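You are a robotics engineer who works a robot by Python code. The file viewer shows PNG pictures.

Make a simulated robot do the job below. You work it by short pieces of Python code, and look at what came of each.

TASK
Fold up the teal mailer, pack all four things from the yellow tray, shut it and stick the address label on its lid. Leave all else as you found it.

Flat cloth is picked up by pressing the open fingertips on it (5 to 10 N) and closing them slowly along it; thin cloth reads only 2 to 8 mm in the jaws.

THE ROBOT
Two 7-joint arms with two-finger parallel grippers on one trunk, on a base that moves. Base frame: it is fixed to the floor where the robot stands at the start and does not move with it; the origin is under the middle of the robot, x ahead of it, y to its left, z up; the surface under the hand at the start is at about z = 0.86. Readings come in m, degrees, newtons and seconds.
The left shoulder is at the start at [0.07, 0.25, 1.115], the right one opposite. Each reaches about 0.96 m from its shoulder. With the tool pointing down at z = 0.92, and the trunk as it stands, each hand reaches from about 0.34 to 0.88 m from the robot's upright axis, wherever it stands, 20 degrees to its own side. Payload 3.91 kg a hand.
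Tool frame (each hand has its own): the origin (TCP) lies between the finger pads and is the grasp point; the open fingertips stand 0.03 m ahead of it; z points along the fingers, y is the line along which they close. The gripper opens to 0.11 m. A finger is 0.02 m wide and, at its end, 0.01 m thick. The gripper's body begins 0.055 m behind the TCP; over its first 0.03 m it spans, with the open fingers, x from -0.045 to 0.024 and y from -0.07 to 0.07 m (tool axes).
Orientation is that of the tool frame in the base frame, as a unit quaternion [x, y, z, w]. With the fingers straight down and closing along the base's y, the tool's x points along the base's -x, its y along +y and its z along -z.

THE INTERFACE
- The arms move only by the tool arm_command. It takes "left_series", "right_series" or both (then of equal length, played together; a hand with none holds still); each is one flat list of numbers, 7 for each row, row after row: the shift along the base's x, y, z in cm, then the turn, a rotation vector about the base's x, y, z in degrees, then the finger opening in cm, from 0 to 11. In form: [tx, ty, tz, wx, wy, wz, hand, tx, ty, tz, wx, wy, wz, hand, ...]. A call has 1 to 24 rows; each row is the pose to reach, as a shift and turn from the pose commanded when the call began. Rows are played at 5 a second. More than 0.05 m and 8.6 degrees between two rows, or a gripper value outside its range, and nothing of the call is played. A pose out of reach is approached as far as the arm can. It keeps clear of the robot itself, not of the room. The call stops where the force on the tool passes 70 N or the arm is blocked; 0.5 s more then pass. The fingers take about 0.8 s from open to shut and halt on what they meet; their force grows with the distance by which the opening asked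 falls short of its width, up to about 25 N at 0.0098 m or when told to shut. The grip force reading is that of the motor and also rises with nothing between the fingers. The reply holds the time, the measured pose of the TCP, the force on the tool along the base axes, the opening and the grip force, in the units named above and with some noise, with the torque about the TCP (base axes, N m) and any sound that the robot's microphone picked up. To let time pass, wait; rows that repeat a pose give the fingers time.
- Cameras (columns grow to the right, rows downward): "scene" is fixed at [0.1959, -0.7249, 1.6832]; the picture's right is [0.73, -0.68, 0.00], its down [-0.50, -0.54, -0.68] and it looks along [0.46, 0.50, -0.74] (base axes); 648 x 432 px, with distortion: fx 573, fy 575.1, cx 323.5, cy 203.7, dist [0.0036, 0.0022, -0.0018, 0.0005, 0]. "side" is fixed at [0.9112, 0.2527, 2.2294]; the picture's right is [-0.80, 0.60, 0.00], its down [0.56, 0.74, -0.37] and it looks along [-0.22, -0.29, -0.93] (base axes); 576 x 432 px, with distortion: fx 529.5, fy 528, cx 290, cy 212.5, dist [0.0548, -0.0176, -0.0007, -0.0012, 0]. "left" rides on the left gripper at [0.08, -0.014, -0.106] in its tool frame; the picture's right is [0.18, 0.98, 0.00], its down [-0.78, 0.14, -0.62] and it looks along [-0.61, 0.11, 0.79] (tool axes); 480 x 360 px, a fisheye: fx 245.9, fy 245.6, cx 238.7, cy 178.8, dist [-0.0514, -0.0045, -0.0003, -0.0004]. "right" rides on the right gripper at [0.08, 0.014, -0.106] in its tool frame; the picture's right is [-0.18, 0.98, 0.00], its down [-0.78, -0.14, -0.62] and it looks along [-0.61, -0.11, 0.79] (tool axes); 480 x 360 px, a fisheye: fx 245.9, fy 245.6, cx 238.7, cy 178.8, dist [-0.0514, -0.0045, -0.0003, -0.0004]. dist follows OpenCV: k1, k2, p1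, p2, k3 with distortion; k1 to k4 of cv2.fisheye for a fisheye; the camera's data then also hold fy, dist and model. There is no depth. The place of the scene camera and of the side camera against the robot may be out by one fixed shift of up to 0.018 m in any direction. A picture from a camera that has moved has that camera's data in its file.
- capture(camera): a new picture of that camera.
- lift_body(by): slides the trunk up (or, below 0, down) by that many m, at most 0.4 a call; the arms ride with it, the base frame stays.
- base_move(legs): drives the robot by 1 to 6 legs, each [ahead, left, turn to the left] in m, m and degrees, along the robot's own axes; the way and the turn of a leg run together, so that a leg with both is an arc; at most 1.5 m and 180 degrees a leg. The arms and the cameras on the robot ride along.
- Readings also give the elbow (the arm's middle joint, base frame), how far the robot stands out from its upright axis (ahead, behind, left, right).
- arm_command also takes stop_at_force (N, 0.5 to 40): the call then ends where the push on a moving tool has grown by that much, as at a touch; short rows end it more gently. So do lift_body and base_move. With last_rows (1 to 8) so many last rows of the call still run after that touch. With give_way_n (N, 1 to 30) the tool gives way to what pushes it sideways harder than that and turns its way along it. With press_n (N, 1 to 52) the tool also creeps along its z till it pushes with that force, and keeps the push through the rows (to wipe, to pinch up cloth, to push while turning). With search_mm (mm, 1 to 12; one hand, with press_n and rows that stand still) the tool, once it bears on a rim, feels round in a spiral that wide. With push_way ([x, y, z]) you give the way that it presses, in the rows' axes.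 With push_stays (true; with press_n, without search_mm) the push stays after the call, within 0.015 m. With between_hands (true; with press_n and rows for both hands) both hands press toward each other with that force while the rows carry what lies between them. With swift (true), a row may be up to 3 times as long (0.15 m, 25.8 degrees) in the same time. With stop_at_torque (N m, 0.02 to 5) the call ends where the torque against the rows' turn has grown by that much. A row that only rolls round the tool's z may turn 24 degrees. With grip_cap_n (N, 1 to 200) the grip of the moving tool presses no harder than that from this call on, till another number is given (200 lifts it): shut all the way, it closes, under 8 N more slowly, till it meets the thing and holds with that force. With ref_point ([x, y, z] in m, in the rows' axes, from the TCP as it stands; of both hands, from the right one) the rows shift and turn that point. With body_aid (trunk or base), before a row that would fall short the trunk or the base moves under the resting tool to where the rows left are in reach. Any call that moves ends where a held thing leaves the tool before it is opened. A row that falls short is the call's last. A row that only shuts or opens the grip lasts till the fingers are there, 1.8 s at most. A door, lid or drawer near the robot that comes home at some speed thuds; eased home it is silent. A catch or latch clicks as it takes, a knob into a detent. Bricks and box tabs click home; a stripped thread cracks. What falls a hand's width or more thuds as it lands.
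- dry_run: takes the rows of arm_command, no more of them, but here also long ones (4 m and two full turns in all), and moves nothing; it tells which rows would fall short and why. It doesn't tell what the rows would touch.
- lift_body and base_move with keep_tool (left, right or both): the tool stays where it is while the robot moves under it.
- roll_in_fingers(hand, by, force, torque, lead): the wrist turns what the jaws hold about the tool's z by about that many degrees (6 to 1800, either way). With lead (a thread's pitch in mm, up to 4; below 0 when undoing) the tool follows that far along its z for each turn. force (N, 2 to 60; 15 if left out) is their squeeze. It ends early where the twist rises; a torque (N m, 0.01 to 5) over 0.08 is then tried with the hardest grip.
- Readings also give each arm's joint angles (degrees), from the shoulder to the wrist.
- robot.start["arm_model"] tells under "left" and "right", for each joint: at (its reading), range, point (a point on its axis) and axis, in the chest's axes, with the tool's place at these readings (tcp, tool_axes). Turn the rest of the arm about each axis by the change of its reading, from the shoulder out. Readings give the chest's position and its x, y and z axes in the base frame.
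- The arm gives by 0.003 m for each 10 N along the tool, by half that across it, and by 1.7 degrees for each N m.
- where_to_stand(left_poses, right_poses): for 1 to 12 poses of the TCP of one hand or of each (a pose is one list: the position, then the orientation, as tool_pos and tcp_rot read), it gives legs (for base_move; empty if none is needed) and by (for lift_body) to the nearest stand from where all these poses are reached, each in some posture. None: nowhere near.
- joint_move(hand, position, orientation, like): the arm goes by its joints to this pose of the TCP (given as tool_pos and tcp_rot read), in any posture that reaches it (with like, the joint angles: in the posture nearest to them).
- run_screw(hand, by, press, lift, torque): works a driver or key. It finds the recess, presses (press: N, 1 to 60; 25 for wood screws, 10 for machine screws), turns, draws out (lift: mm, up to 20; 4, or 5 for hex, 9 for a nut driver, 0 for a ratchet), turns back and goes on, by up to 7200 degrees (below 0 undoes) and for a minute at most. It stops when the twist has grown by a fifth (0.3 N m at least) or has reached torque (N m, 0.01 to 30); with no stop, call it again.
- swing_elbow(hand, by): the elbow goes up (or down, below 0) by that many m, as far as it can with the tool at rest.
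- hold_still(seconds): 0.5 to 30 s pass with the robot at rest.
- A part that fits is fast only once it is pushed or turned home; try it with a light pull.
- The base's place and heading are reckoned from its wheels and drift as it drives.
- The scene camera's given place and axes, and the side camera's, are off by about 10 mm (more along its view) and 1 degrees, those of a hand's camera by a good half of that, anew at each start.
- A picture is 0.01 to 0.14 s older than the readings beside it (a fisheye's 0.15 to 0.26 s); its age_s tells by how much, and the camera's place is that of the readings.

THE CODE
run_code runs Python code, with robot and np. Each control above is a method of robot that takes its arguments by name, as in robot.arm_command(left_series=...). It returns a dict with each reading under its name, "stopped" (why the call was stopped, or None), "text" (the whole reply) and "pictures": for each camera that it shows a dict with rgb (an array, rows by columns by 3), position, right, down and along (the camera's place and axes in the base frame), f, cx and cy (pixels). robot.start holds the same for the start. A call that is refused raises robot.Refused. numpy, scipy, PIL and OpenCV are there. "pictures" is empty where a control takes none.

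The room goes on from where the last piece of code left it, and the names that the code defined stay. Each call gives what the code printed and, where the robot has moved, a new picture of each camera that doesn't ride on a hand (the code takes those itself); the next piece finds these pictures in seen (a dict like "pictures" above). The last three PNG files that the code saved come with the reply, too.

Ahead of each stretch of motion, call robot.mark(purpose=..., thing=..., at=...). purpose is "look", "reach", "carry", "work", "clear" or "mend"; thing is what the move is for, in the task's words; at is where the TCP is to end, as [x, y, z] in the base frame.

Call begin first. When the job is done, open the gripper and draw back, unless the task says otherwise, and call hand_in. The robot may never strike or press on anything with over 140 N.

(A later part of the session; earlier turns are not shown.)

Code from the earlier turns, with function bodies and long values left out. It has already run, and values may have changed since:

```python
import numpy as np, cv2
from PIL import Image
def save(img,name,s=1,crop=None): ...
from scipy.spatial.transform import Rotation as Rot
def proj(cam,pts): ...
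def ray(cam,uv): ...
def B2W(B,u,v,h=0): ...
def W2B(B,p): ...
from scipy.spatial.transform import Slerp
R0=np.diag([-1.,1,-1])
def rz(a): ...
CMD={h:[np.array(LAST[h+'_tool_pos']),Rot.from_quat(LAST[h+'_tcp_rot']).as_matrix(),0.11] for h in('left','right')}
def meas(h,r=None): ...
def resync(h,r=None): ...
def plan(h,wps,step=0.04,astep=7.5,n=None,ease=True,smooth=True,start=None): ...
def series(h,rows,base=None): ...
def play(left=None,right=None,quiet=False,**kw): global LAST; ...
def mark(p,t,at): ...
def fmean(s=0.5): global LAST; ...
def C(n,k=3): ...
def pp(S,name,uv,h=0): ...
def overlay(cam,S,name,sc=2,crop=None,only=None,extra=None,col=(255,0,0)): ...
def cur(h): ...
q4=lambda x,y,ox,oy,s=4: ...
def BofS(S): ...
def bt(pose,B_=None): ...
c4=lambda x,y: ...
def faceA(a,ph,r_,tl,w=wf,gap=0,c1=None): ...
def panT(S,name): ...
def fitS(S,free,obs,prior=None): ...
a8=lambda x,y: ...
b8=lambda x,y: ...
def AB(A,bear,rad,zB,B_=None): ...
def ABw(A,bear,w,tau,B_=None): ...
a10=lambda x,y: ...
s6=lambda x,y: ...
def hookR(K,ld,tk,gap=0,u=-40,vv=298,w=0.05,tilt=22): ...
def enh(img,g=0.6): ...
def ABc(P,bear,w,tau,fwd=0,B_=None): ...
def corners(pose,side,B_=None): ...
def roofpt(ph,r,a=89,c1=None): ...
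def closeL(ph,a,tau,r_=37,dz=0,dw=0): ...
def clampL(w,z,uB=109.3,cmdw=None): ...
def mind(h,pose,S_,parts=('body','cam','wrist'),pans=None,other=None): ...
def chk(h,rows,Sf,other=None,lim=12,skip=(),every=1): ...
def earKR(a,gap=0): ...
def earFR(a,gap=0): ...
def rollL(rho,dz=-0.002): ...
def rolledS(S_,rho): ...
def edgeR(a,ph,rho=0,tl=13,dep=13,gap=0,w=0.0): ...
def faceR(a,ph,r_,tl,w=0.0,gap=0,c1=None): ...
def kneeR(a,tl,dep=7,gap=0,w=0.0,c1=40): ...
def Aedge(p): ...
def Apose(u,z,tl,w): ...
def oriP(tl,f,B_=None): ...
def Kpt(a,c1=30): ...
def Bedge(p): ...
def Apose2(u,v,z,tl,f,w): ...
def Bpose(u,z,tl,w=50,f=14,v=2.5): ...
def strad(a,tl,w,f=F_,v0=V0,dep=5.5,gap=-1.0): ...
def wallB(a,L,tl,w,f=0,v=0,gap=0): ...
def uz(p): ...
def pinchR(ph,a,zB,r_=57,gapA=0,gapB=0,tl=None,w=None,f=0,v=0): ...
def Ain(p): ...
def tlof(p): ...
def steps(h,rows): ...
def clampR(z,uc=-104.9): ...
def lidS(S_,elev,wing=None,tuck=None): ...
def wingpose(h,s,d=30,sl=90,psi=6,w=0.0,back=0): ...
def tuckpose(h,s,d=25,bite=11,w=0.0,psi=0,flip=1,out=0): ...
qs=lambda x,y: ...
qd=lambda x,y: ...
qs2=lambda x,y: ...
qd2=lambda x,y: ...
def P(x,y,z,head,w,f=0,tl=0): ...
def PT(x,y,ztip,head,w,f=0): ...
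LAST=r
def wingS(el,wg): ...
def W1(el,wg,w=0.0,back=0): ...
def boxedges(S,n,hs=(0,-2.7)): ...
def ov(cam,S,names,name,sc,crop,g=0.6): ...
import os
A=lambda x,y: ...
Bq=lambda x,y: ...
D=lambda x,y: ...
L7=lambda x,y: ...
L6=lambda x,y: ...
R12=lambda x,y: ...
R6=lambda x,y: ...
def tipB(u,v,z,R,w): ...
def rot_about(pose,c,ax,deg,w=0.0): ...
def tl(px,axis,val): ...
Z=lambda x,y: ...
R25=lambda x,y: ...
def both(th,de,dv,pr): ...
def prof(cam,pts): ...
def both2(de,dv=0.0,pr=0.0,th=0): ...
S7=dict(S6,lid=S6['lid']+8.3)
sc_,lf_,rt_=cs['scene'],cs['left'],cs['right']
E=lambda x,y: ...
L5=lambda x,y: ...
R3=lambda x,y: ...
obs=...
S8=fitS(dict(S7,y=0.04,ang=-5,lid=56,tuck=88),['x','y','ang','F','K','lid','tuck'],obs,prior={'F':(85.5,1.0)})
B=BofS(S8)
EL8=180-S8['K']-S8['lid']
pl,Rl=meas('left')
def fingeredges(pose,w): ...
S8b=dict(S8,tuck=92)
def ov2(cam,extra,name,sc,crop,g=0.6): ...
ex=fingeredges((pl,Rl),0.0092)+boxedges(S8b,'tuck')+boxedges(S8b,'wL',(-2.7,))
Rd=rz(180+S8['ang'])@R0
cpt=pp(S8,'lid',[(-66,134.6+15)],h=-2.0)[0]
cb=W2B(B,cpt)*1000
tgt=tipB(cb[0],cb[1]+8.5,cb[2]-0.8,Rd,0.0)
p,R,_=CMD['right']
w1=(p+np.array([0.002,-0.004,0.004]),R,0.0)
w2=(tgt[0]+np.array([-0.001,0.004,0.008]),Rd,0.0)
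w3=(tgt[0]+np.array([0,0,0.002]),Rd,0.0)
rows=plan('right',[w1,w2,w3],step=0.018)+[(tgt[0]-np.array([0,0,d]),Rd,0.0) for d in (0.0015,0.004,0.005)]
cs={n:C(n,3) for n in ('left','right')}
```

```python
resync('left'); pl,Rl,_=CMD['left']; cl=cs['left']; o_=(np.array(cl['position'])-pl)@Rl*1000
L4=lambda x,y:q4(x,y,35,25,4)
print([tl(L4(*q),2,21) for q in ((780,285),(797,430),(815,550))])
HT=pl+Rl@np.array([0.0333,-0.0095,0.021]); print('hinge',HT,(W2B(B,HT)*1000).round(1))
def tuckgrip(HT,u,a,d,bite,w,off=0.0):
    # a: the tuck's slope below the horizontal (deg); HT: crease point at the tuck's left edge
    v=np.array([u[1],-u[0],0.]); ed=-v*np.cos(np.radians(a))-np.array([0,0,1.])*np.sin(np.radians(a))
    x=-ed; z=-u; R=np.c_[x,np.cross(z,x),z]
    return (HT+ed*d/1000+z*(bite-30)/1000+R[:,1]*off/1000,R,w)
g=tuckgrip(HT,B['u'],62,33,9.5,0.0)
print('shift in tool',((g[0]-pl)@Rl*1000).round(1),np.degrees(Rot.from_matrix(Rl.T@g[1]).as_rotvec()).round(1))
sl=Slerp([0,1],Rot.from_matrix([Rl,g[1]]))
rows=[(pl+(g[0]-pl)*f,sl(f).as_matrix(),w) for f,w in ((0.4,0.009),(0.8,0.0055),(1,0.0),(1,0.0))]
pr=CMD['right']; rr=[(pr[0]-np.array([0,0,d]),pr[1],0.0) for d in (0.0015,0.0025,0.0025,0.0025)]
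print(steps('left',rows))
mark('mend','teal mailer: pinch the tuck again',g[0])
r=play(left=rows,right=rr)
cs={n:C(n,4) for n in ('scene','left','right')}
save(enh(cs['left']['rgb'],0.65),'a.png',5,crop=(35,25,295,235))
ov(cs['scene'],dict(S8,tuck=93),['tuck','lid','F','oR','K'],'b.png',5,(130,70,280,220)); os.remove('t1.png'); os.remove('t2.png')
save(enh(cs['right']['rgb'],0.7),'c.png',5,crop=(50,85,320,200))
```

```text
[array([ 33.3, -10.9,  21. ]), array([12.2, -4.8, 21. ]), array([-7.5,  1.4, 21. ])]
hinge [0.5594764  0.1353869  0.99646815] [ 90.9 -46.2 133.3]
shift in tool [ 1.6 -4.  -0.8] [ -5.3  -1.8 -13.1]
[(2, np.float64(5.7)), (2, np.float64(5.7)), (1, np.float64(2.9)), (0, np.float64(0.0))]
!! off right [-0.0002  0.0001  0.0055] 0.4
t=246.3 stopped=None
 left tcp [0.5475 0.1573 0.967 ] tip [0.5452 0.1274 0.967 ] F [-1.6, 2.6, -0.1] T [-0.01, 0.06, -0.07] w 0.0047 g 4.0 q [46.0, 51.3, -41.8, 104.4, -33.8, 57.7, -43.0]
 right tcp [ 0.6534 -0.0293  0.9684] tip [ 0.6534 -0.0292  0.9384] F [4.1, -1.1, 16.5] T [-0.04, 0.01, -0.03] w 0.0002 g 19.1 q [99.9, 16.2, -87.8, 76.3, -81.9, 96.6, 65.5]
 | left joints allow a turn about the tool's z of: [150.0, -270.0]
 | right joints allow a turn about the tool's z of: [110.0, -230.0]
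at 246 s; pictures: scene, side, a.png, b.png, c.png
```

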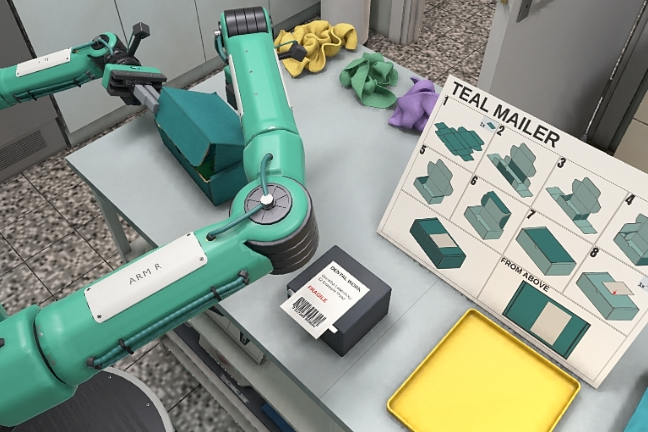

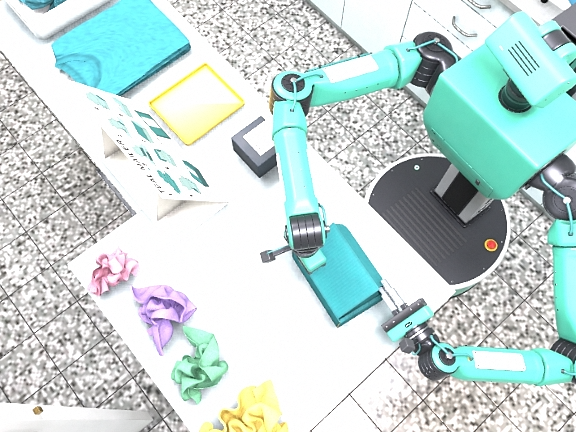

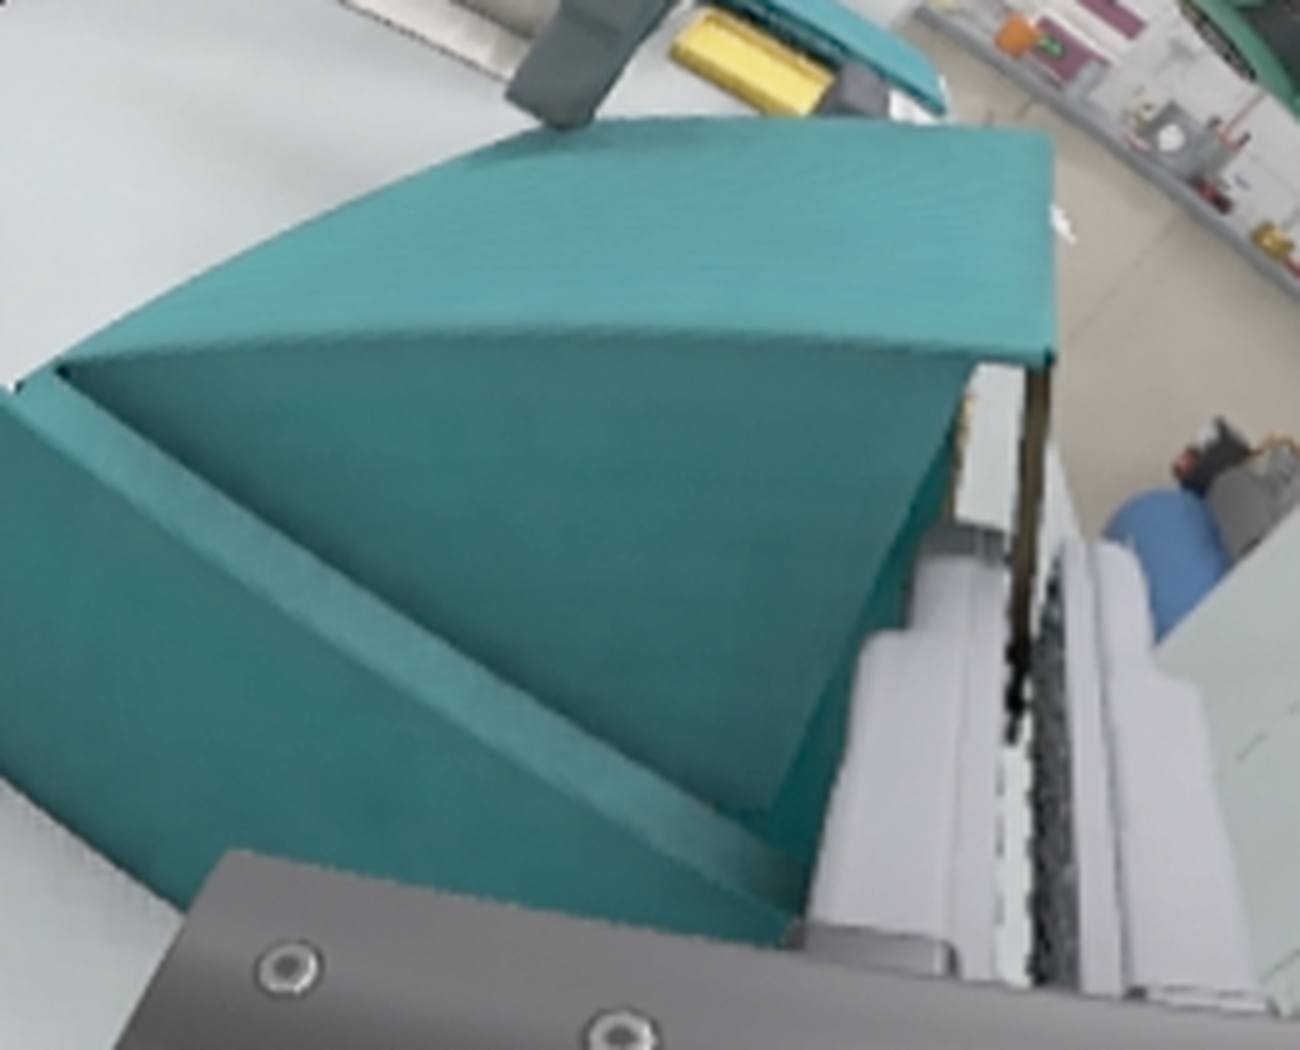

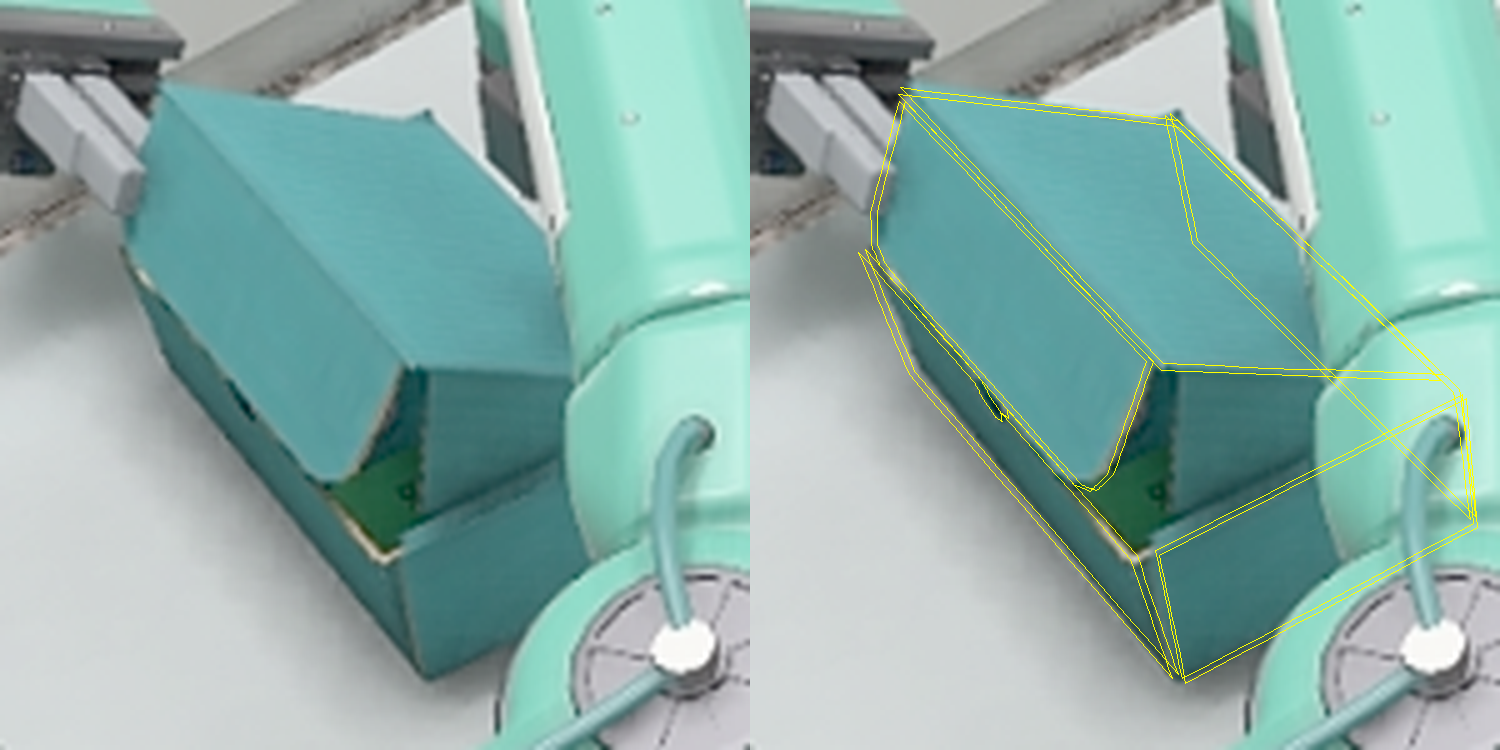

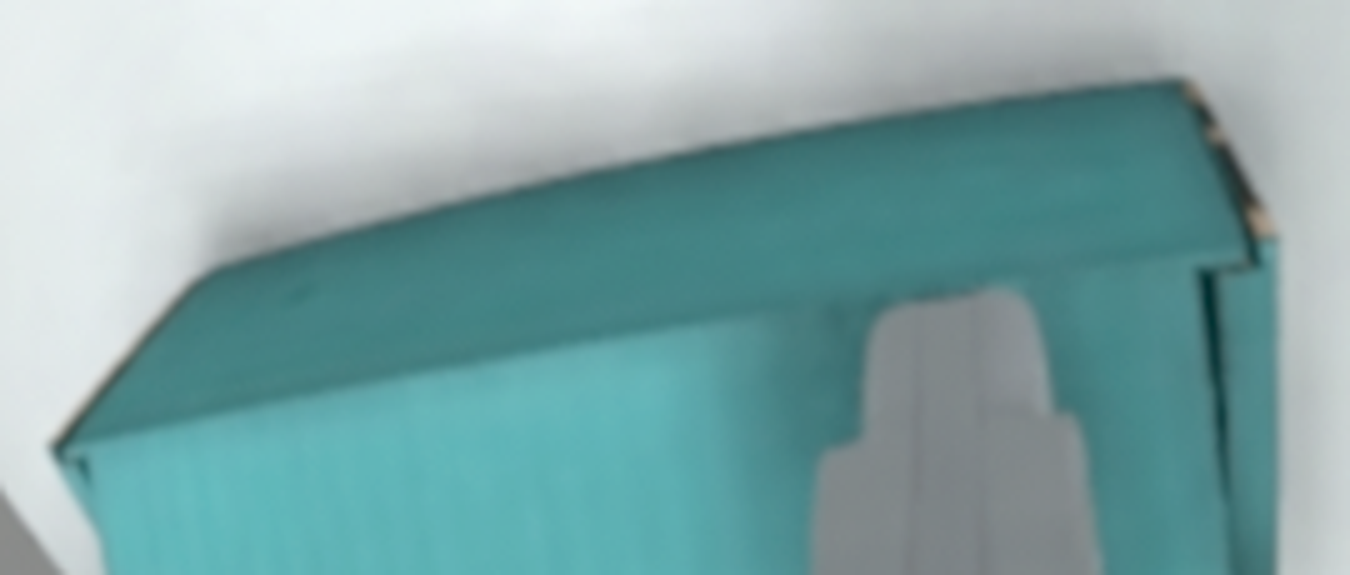

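```python
r=fmean(0.5)
cs={n:C(n,4) for n in ('scene','left','right')}
save(enh(cs['left']['rgb'],0.65),'a.png',8,crop=(185,80,285,190))
print(CMD['left'][2], series('left',[tuple(CMD['left'])]))
```

```text
t=246.8 stopped=None
 left tcp [0.5475 0.1573 0.9669] tip [0.5452 0.1274 0.9669] F [-2.4, 1.8, -0.2] T [0.01, 0.07, -0.09] w 0.0047 g 4.3 q [46.0, 51.3, -41.8, 104.4, -33.8, 57.7, -43.0]
 right tcp [ 0.6533 -0.0293  0.9684] tip [ 0.6534 -0.0292  0.9384] F [3.9, -0.9, 16.6] T [-0.02, 0.04, -0.03] w 0.0002 g 18.8 q [99.9, 16.3, -87.8, 76.4, -81.9, 96.6, 65.6]
0.0 [0.0, 0.0, 0.0, 0.0, 0.0, 0.0, 0.0]
at 247 s; pictures: scene, side, a.png
```

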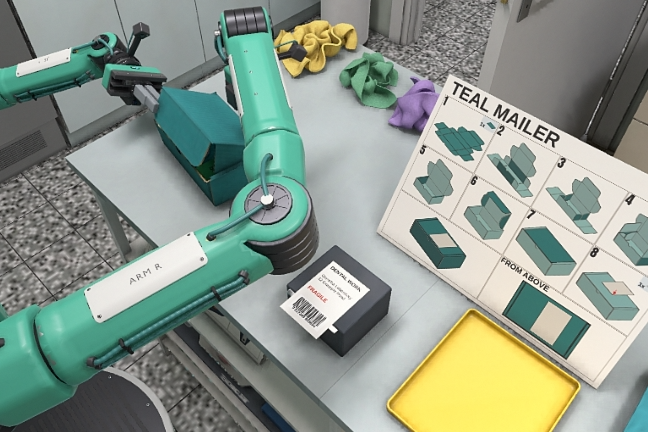

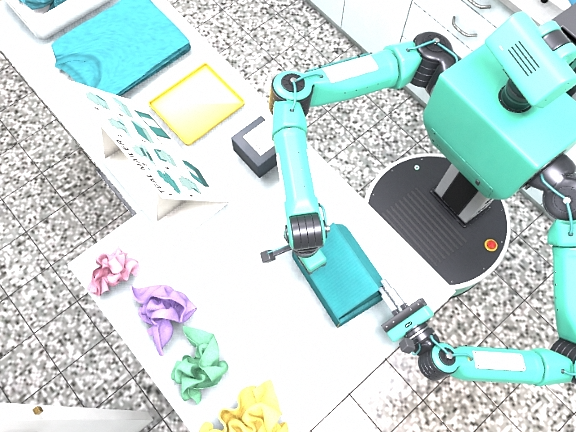

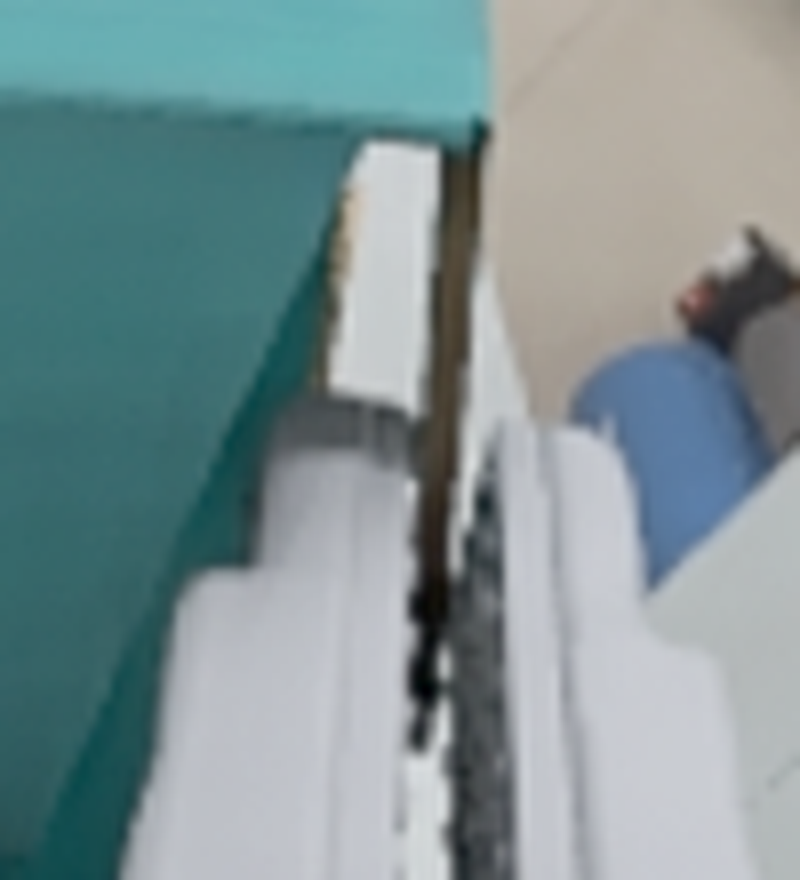

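```python
r=play(left=[tuple(CMD['left'])])
print(r['text'][:600])
```

```text
t=247.1 stopped=None
 left tcp [0.5475 0.1573 0.9669] tip [0.5452 0.1274 0.9669] F [-1.2, 1.7, -2.3] T [0.01, 0.05, -0.08] w 0.0047 g 3.6 q [46.0, 51.3, -41.8, 104.4, -33.8, 57.7, -43.0]
 right tcp [ 0.6533 -0.0293  0.9684] tip [ 0.6534 -0.0292  0.9384] F [3.1, -0.2, 16.8] T [-0.07, 0.05, -0.02] w 0.0002 g 18.8 q [99.9, 16.3, -87.8, 76.4, -81.9, 96.6, 65.6]
 | left joints allow a turn about the tool's z of: [150.0, -270.0]
t: 247.1
left_tool_pos: [0.5475, 0.1573, 0.9669]
left_tcp_rot: [0.592, -0.388, 0.341, 0.619]
left_force: [-1.2, 1.7, -2.3]
left_mean force: [-2.39, 1.73, -0.97]
left_wrist_torque: [0.01, 0.05, -0.08]
left_width: 0.0047
left_gripper_force: 3.6
left_joint angles: [46.0, 51.3, -41.8, 104.4, -33.8, 57.7, -43.0]
left_elbow: [0.2687, 0.5502, 0.8742]
right_tool_pos: [0.6533, -0.0293, 0.9684]
right_tcp_rot: [0.999, -0.041, 0.001, -0.002]
right_force: [3.1, -0.2, 16.8]
right_mean force: [4.47, -0.54, 16.36]
right_wrist_torque: [-0.07, 0.05, -0.02]
right_width: 0.0002
right_gripper_force: 18.8
right_joi
at 247 s; pictures: scene, side
```

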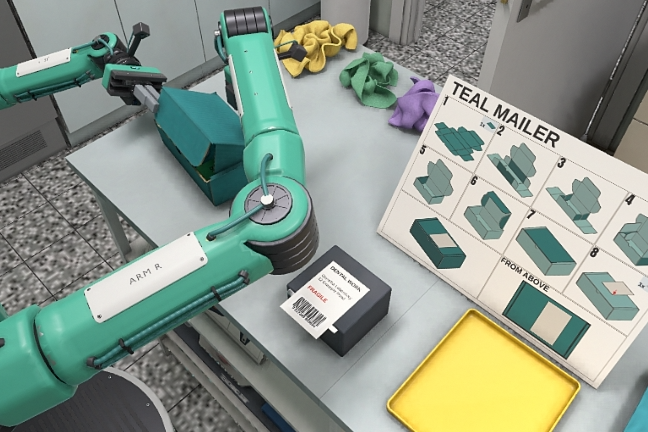

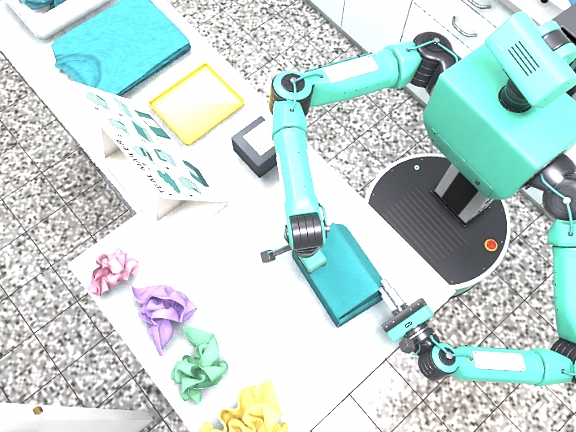

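```python
pl,Rl=meas('left'); cl=cs['left']; o_=(np.array(cl['position'])-pl)@Rl*1000
L8=lambda x,y:q4(x,y,185,80,8)
sdc=C('side',5)
save(enh(sdc['rgb'],1.8),'c.png',16,crop=(360,260,410,315))
ov2(cs['scene'],fingeredges((pl,Rl),0.0047),'a.png',16,(135,80,180,130))
for zz in (21,24): print(zz,[tl(L8(*q),2,zz) for q in ((462,155),(448,380),(430,600),(418,745))],'wing',[tl(L8(*q),2,zz-8) for q in ((365,145),(180,540))],'corner',tl(L8(485,130),2,zz-5.6))
```

```text
21 [array([33.4, -1.6, 21. ]), array([16.8,  0.6, 21. ]), array([-1.3,  2.6, 21. ]), array([-14.6,   4.1,  21. ])] wing [array([35.6, -8.2, 13. ]), array([  5.4, -16. ,  13. ])] corner [37.2 -0.9 15.4]
24 [array([32.4, -1.4, 24. ]), array([15.4,  0.9, 24. ]), array([-3.1,  3. , 24. ]), array([-16.7,   4.5,  24. ])] wing [array([34.6, -8.1, 16. ]), array([  3.6, -16.1,  16. ])] corner [36.2 -0.7 18.4]
at 247 s; pictures: c.png, a.png
```

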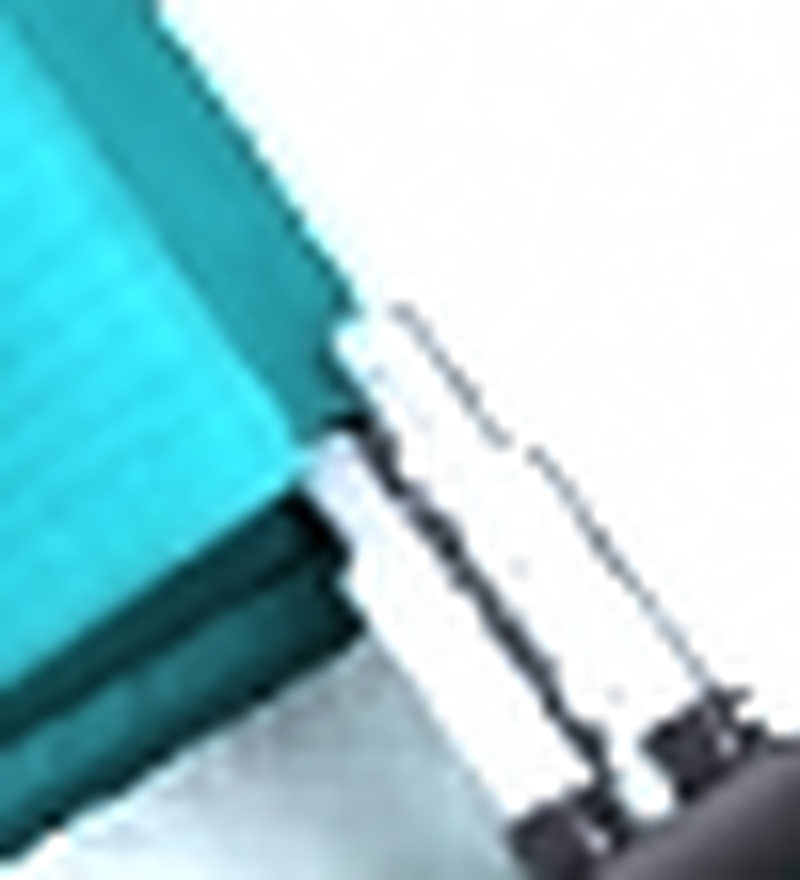

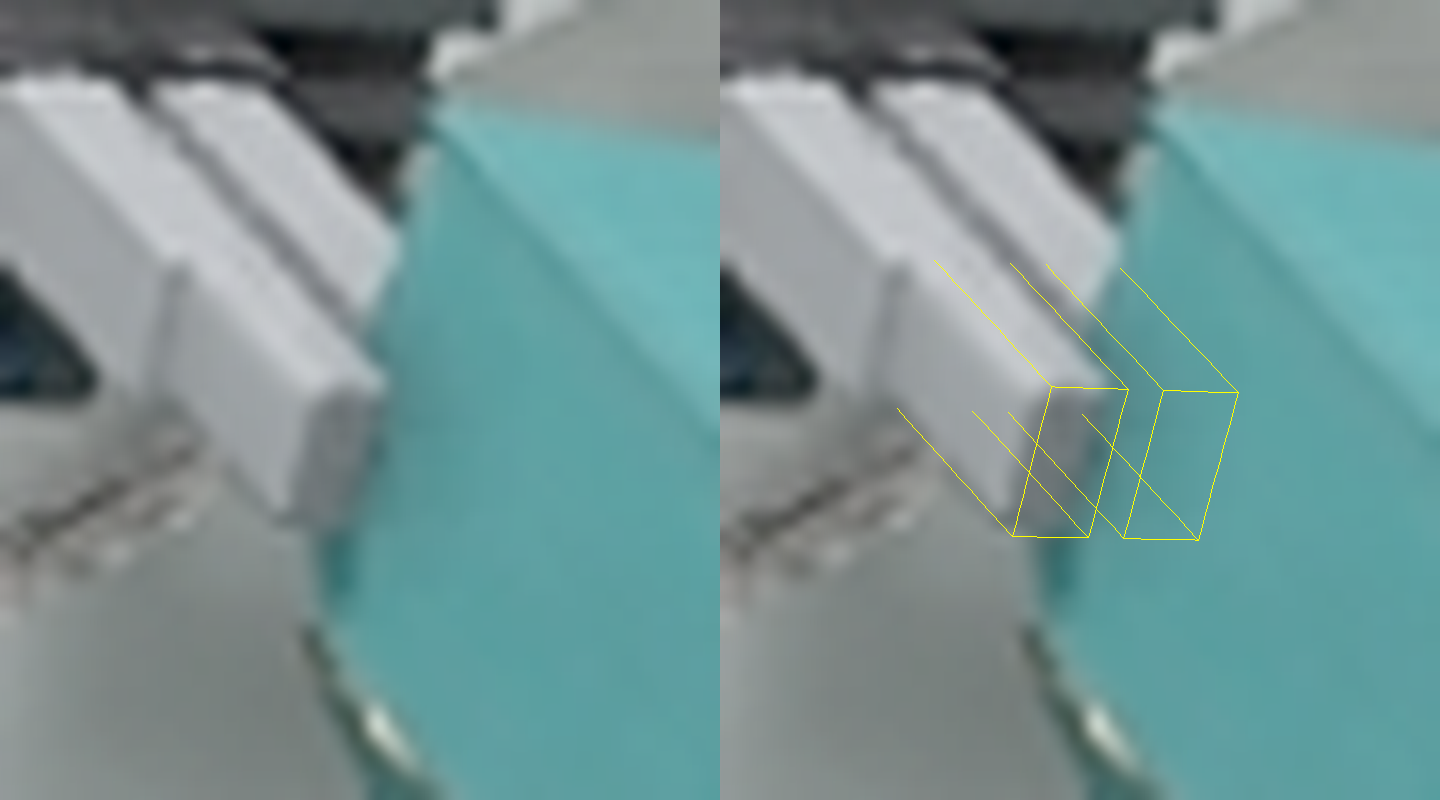

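```python
p,R,_=CMD['left']
p2=p+R[:,2]*0.002
r=play(left=[(p2,R,0.0075),(p2,R,0.0)])
cs={n:C(n,4) for n in ('scene','left','right')}
save(enh(cs['left']['rgb'],0.65),'a.png',8,crop=(185,80,285,190))
```

```text
!! off left [0.0019 0.0024 0.0011] 0.4
t=247.8 stopped=None
 left tcp [0.5474 0.1575 0.9684] tip [0.545  0.1276 0.9684] F [0.1, 1.0, -3.3] T [-0.05, 0.16, -0.05] w 0.0021 g 24.9 q [46.1, 51.2, -42.0, 104.3, -33.8, 57.6, -42.7]
 right tcp [ 0.6529 -0.0291  0.9683] tip [ 0.6528 -0.0289  0.9383] F [2.4, -0.8, 15.8] T [0.04, 0.1, 0.01] w 0.0002 g 18.3 q [99.9, 16.3, -87.8, 76.5, -81.9, 96.6, 65.6]
 | left joints allow a turn about the tool's z of: [150.0, -270.0]
at 248 s; pictures: scene, side, a.png
```

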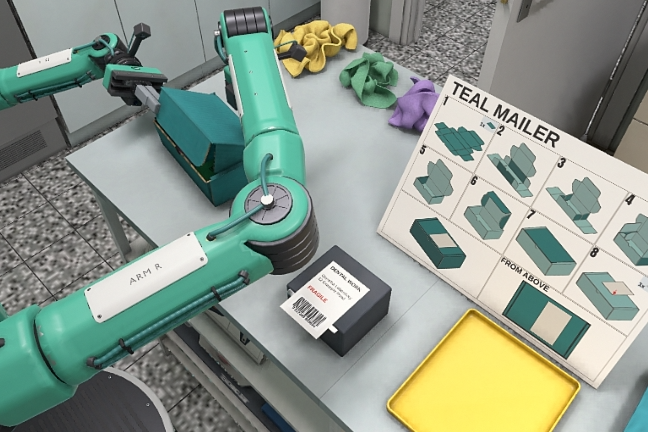

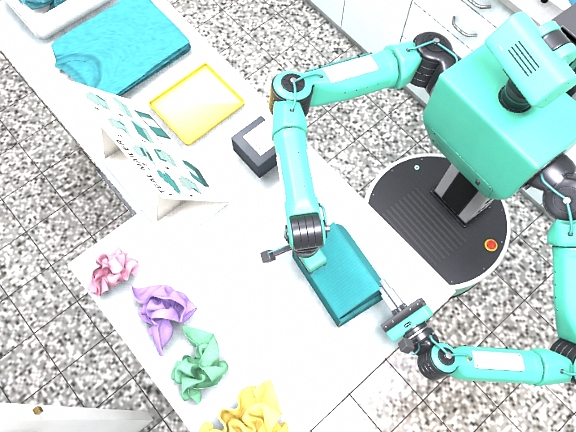

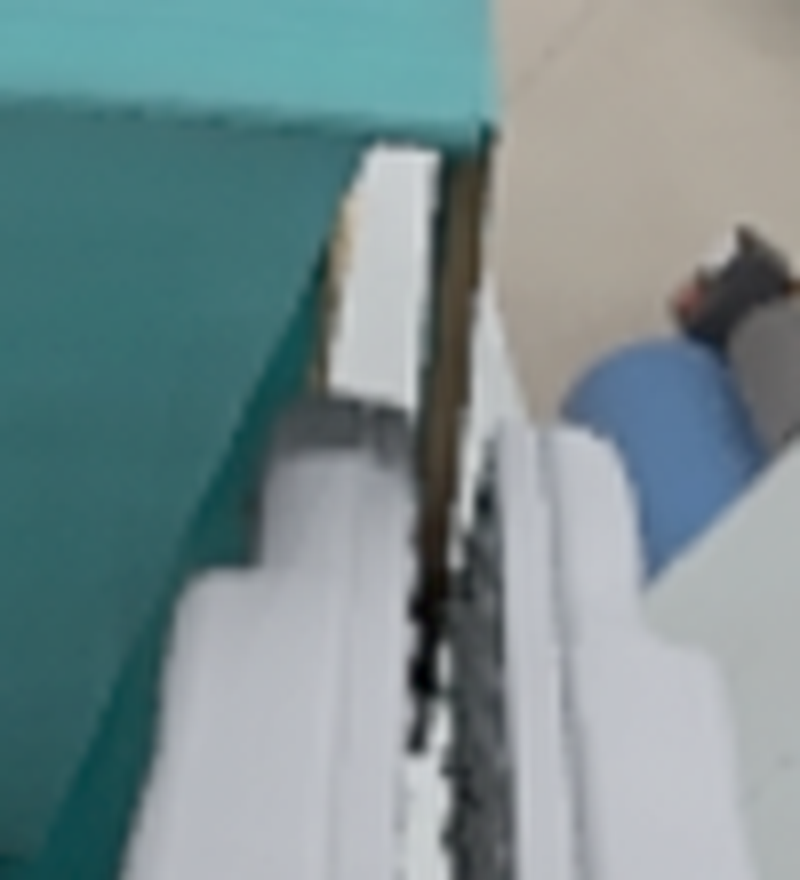

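```python
plm,Rlm=meas('left'); prm=meas('right')[0]
PL2=(CMD['left'][0].copy(),CMD['left'][1].copy()); PR2=(CMD['right'][0].copy(),CMD['right'][1].copy())
HT=plm+Rlm@np.array([0.033,-0.0003,0.021]); HL=pp(S8,'lid',[(0,134.6)])[0]-np.array([0,0,0.0005])
a_now=np.degrees(np.arcsin(Rlm[2,0])); hb=W2B(B,HT)*1000; e_now=np.degrees(np.arctan2(hb[2]-68,63.9-hb[1])); print('a',a_now,'e',e_now,'theta',a_now+e_now,'hinge',hb.round(1),'len',np.hypot(hb[2]-68,63.9-hb[1]))
offL=PL2[0]-plm
def both3(th,de,dv,dvr,pr=0.0):
    l=rot_about((plm,PL2[1]),HT,B['u'],-th); l=rot_about(l,HL,B['u'],-de); l=(l[0]+B['v']*dv+offL,l[1],0.0)
    c0=prm-B['v']*0.0085+np.array([0,0,-0.03]); c=rot_about((c0,PR2[1]),HL,B['u'],-de)[0]
    return l,(PR2[0]+(c-c0)+B['v']*dvr-np.array([0,0,pr]),PR2[1],0.0)
seq=[(1,0.3,0.001,0.002,0.0008),(2,1.0,0.003,0.004,0.0012),(3,2.0,0.0052,0.0062,0.0012),(3,3.0,0.0068,0.0078,0.0012)]
LR=[both3(*q) for q in seq]
print([bt(l) for l,_ in LR],[bt(r_) for _,r_ in LR])
mark('mend','teal mailer: bring the tuck in behind the front wall',LR[-1][0][0])
r=play(left=[l for l,_ in LR],right=[x for _,x in LR])
cs={n:C(n,5) for n in ('scene','left','right')}
S9=dict(S8,K=86,lid=180-86-28.3,tuck=96)
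ov(cs['scene'],S9,['tuck','lid','F','oR','K'],'b.png',5,(130,70,280,220)); os.remove('t1.png'); os.remove('t2.png')
save(enh(cs['right']['rgb'],0.7),'c.png',5,crop=(50,85,320,200))
save(enh(cs['left']['rgb'],0.65),'a.png',5,crop=(15,25,295,235))
```

```text
a 61.59292733597878 e 31.461390794762128 theta 93.05431813074091 hinge [ 90.9 -44.1 134.1] len 126.60560268611827
[array([ 79., -60., 103.]), array([ 79., -58., 101.]), array([ 79., -56.,  99.]), array([ 79., -55.,  97.])] [array([-66.,  63.,  69.]), array([-66.,  65.,  68.]), array([-66.,  67.,  68.]), array([-66.,  68.,  68.])]
!! off right [-0.0026 -0.0002  0.0064] 0.4
t=249.1 stopped=None
 left tcp [0.5523 0.1563 0.9613] tip [0.5497 0.1264 0.9613] F [-4.7, 4.0, 1.5] T [0.05, -0.04, -0.29] w 0.0020 g 24.8 q [45.0, 49.6, -40.6, 102.8, -35.2, 59.3, -49.4]
 right tcp [ 0.6584 -0.0302  0.9674] tip [ 0.6583 -0.03    0.9374] F [-0.6, 0.0, 11.5] T [0.0, 0.12, 0.02] w 0.0002 g 18.8 q [99.5, 15.8, -88.0, 74.9, -82.1, 96.5, 64.4]
 | left joints allow a turn about the tool's z of: [140.0, -280.0]
 | right joints allow a turn about the tool's z of: [110.0, -230.0]
at 249 s; pictures: scene, side, b.png, c.png, a.png
```

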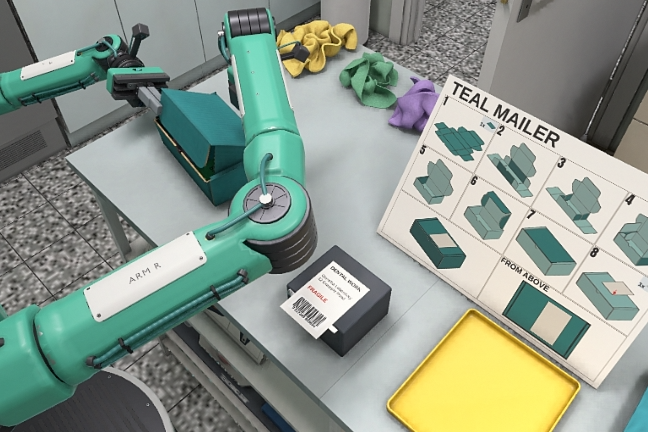

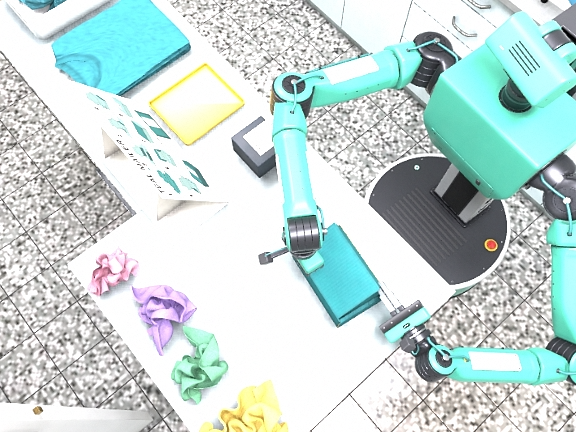

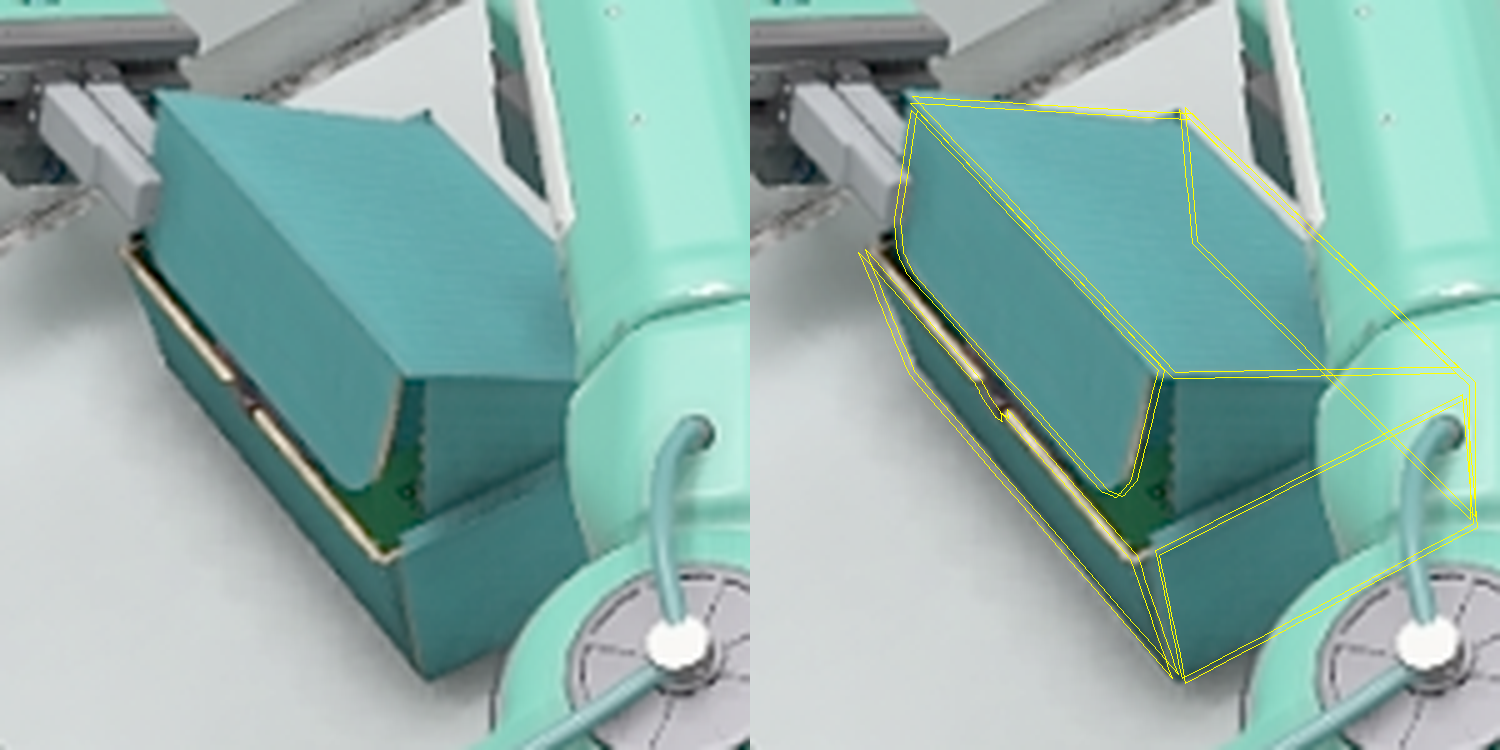

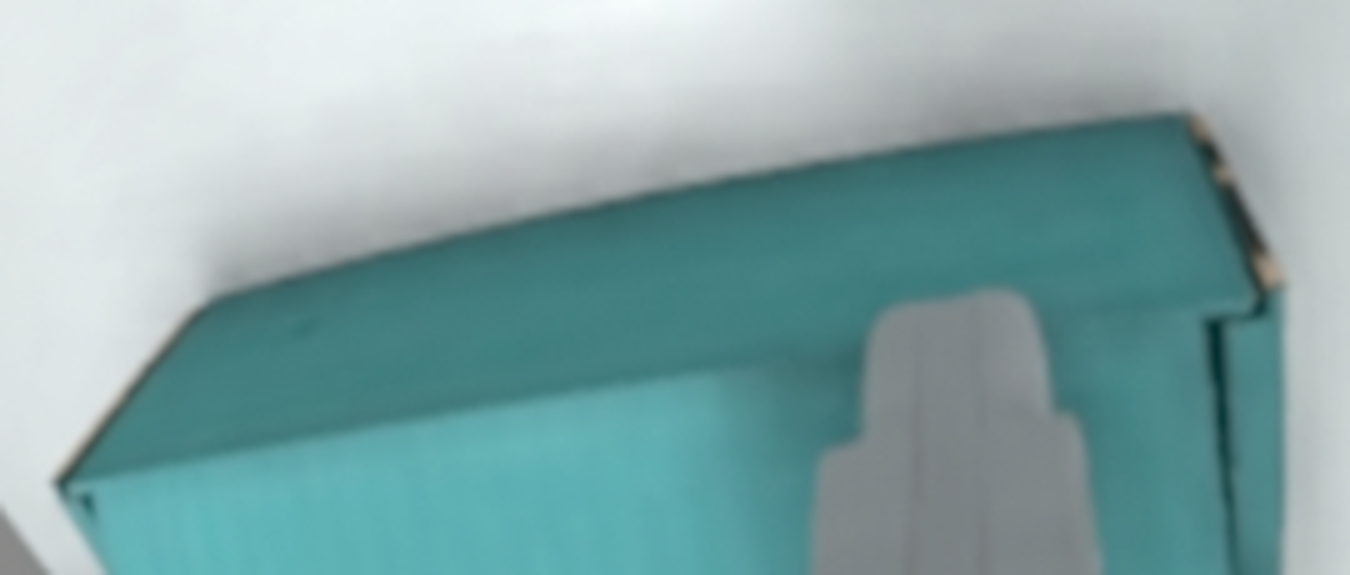

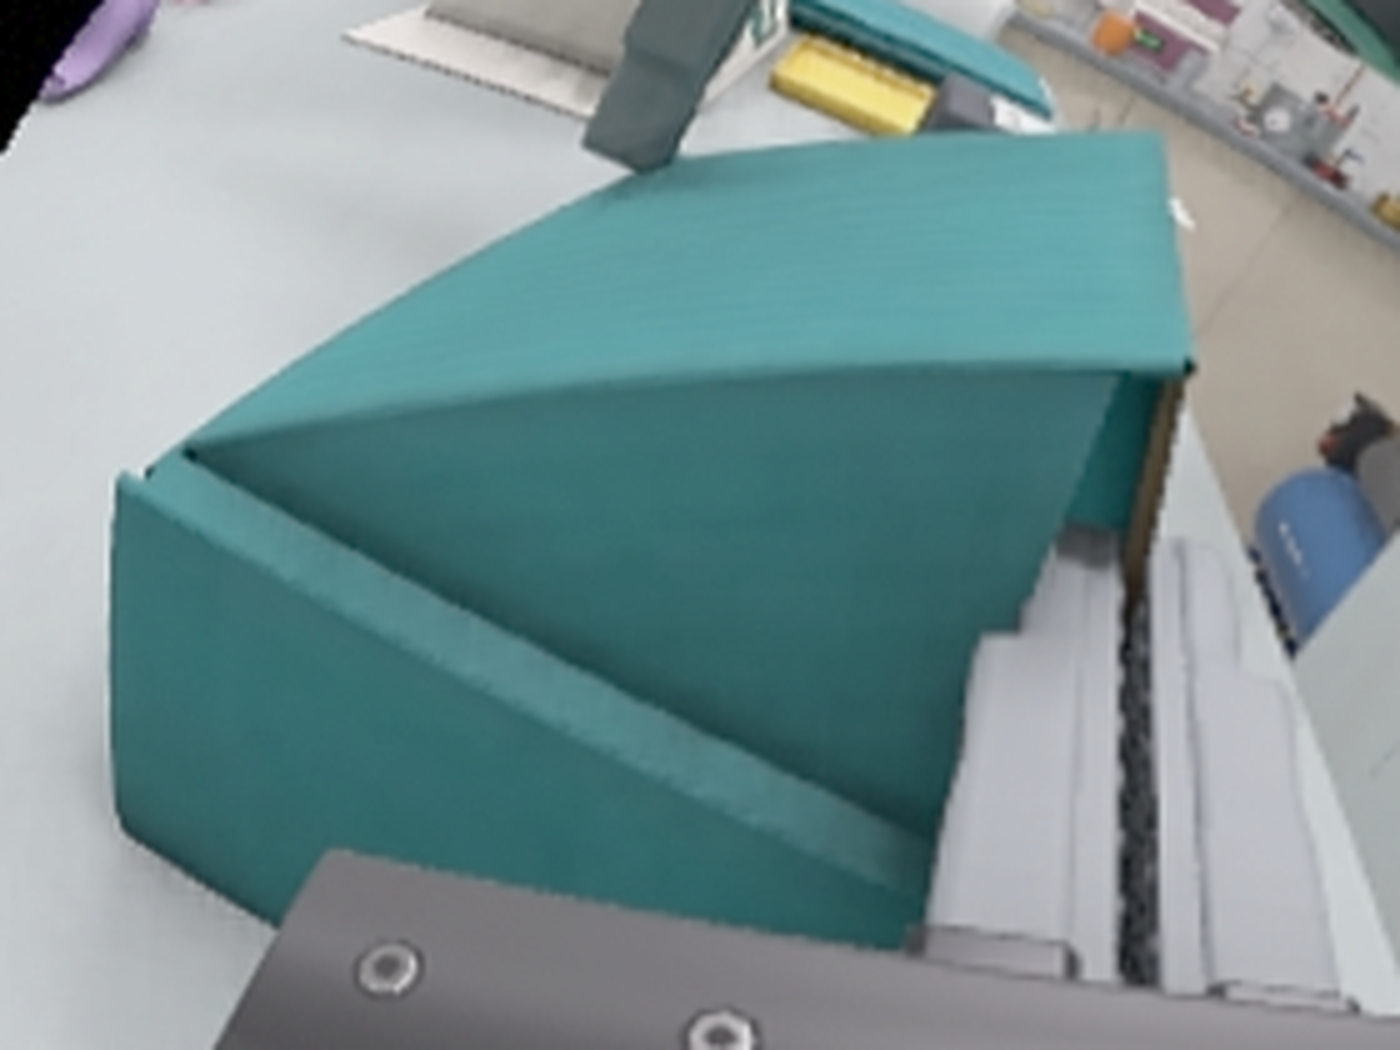

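```python
sc_,lf_,rt_=cs['scene'],cs['left'],cs['right']
plm,Rlm=meas('left')
vs=np.arange(-84,-50,0.5)
for us in (np.arange(35,70,1.0),np.arange(-55,-22,1.0)):
    Pm=np.mean([prof(sc_,B2W(B,u/1000,vs/1000,0.068)) for u in us],0)
    print(us.mean(),' '.join('%.0f:%d/%d'%(v,p[0],p[1]) for v,p in zip(vs[::2],Pm[::2])))
print('tip outer corner',(W2B(B,plm+Rlm@np.array([0.033-0.059,0.0012,0.04]))*1000).round(1),'hinge',(W2B(B,plm+Rlm@np.array([0.033,-0.0003,0.021]))*1000).round(1),'a',np.degrees(np.arcsin(Rlm[2,0])))
print('cmd-meas left',((CMD['left'][0]-plm)*1000).round(1))
pl,Rl=plm,Rlm; cl=lf_; o_=(np.array(cl['position'])-pl)@Rl*1000
L5b=lambda x,y:q4(x,y,15,25,5)
print([tl(L5b(*q),2,21) for q in ((1175,385),(1135,590))],'wing',[tl(L5b(*q),2,13) for q in ((1118,378),(1052,545),(1020,608))],'thin back',tl(L5b(1020,625),0,10))
d=ray(sc_,proj(sc_,B2W(B,0.,-0.07,0.068)[None]))[0]; print('view slope dv/dz',(d@B['v'])/-d[2])
```

```text
52.0 -84:76/93 -83:68/88 -82:58/82 -81:47/74 -80:36/67 -79:29/62 -78:26/60 -77:26/58 -76:25/52 -75:34/53 -74:71/78 -73:135/131 -72:192/180 -71:192/177 -70:128/116 -69:53/47 -68:10/13 -67:-3/9 -66:2/24 -65:20/53 -64:40/82 -63:50/98 -62:48/100 -61:43/98 -60:40/97 -59:40/97 -58:39/97 -57:40/97 -56:40/97 -55:40/98 -54:39/98 -53:39/98 -52:38/97 -51:38/97
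-39.0 -84:23/56 -83:24/59 -82:25/60 -81:25/61 -80:26/61 -79:26/59 -78:25/52 -77:33/51 -76:75/81 -75:145/141 -74:192/180 -73:177/163 -72:111/101 -71:43/40 -70:14/20 -69:9/24 -68:13/37 -67:30/63 -66:46/87 -65:50/97 -64:45/97 -63:40/95 -62:38/95 -61:37/95 -60:37/95 -59:37/96 -58:37/96 -57:37/96 -56:37/96 -55:37/95 -54:37/94 -53:37/93 -52:37/94 -51:37/94
tip outer corner [ 71.2 -65.9  74.3] hinge [ 90.1 -42.8 128.7] a 68.54918000189961
cmd-meas left [-0.2 -1.8 -1.2]
[array([32.3,  1.4, 21. ]), array([ 6.4,  2. , 21. ])] wing [array([34.6, -5.2, 13. ]), array([14.6, -8.7, 13. ]), array([  6.2, -11. ,  13. ])] thin back [ 10.  -10.8   3. ]
view slope dv/dz 0.3729391795183647
at 249 s; pictures: none, as the robot has not moved
```

```python
prm=meas('right')[0]
PL2=(CMD['left'][0].copy(),CMD['left'][1].copy()); PR2=(CMD['right'][0].copy(),CMD['right'][1].copy()); offL=PL2[0]-plm
HT=plm+Rlm@np.array([0.033,0.0,0.021])
def both4(th,de,dv,du,dvr,pr):
    l=rot_about((plm,PL2[1]),HT,B['u'],-th); l=rot_about(l,HL,B['u'],-de); l=(l[0]+B['v']*dv+B['u']*du+offL,l[1],0.0)
    return l,(PR2[0]+B['v']*dvr-np.array([0,0,pr]),PR2[1],0.0)
seq=[(0,1.2,-0.001,0.0008,-0.0007,0.001),(0,3.0,-0.002,0.0015,-0.0015,0.002),(-0.5,4.6,-0.0025,0.002,-0.002,0.0028),(-1.0,5.6,-0.0025,0.002,-0.002,0.003)]
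LR=[both4(*q) for q in seq]
mark('mend','teal mailer: bring the tuck in behind the front wall',LR[-1][0][0])
r=play(left=[l for l,_ in LR],right=[x for _,x in LR])
def state():
    plm,Rlm=meas('left')
    print('tip outer corner',(W2B(B,plm+Rlm@np.array([0.033-0.059,0.0012,0.04]))*1000).round(1),'low finger corner',(W2B(B,plm+Rlm@np.array([-0.01,-0.0113,0.005]))*1000).round(1),'a',np.degrees(np.arcsin(Rlm[2,0])).round(1),'F tool',(np.array(LAST['left_force'])@Rlm).round(1))
state()
cs={n:C(n,5) for n in ('scene','left','right')}
save(enh(cs['scene']['rgb'],0.6),'b.png',9,crop=(130,75,250,210))
save(enh(cs['left']['rgb'],0.65),'a.png',5,crop=(15,25,295,235))
```

```text
!! off right [-0.001   0.0004  0.0068] 0.5
t=250.2 stopped=None
 left tcp [0.548  0.158  0.9488] tip [0.5455 0.1281 0.9488] F [-1.3, -2.0, 1.7] T [-0.04, 0.05, -0.23] w 0.0020 g 24.6 q [42.6, 49.6, -39.4, 103.4, -36.0, 59.3, -54.4]
 right tcp [ 0.658  -0.0295  0.9648] tip [ 0.6581 -0.0293  0.9348] F [2.7, -0.2, 15.0] T [0.02, 0.02, -0.03] w 0.0002 g 19.1 q [99.5, 15.9, -88.0, 75.4, -82.3, 96.2, 64.8]
 | left joints allow a turn about the tool's z of: [140.0, -280.0]
 | right joints allow a turn about the tool's z of: [110.0, -230.0]
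tip outer corner [ 72.5 -68.4  61.1] low finger corner [107.5 -51.6  72.7] a 72.8 F tool [1.3 1.6 2.1]
at 250 s; pictures: scene, side, b.png, a.png
```

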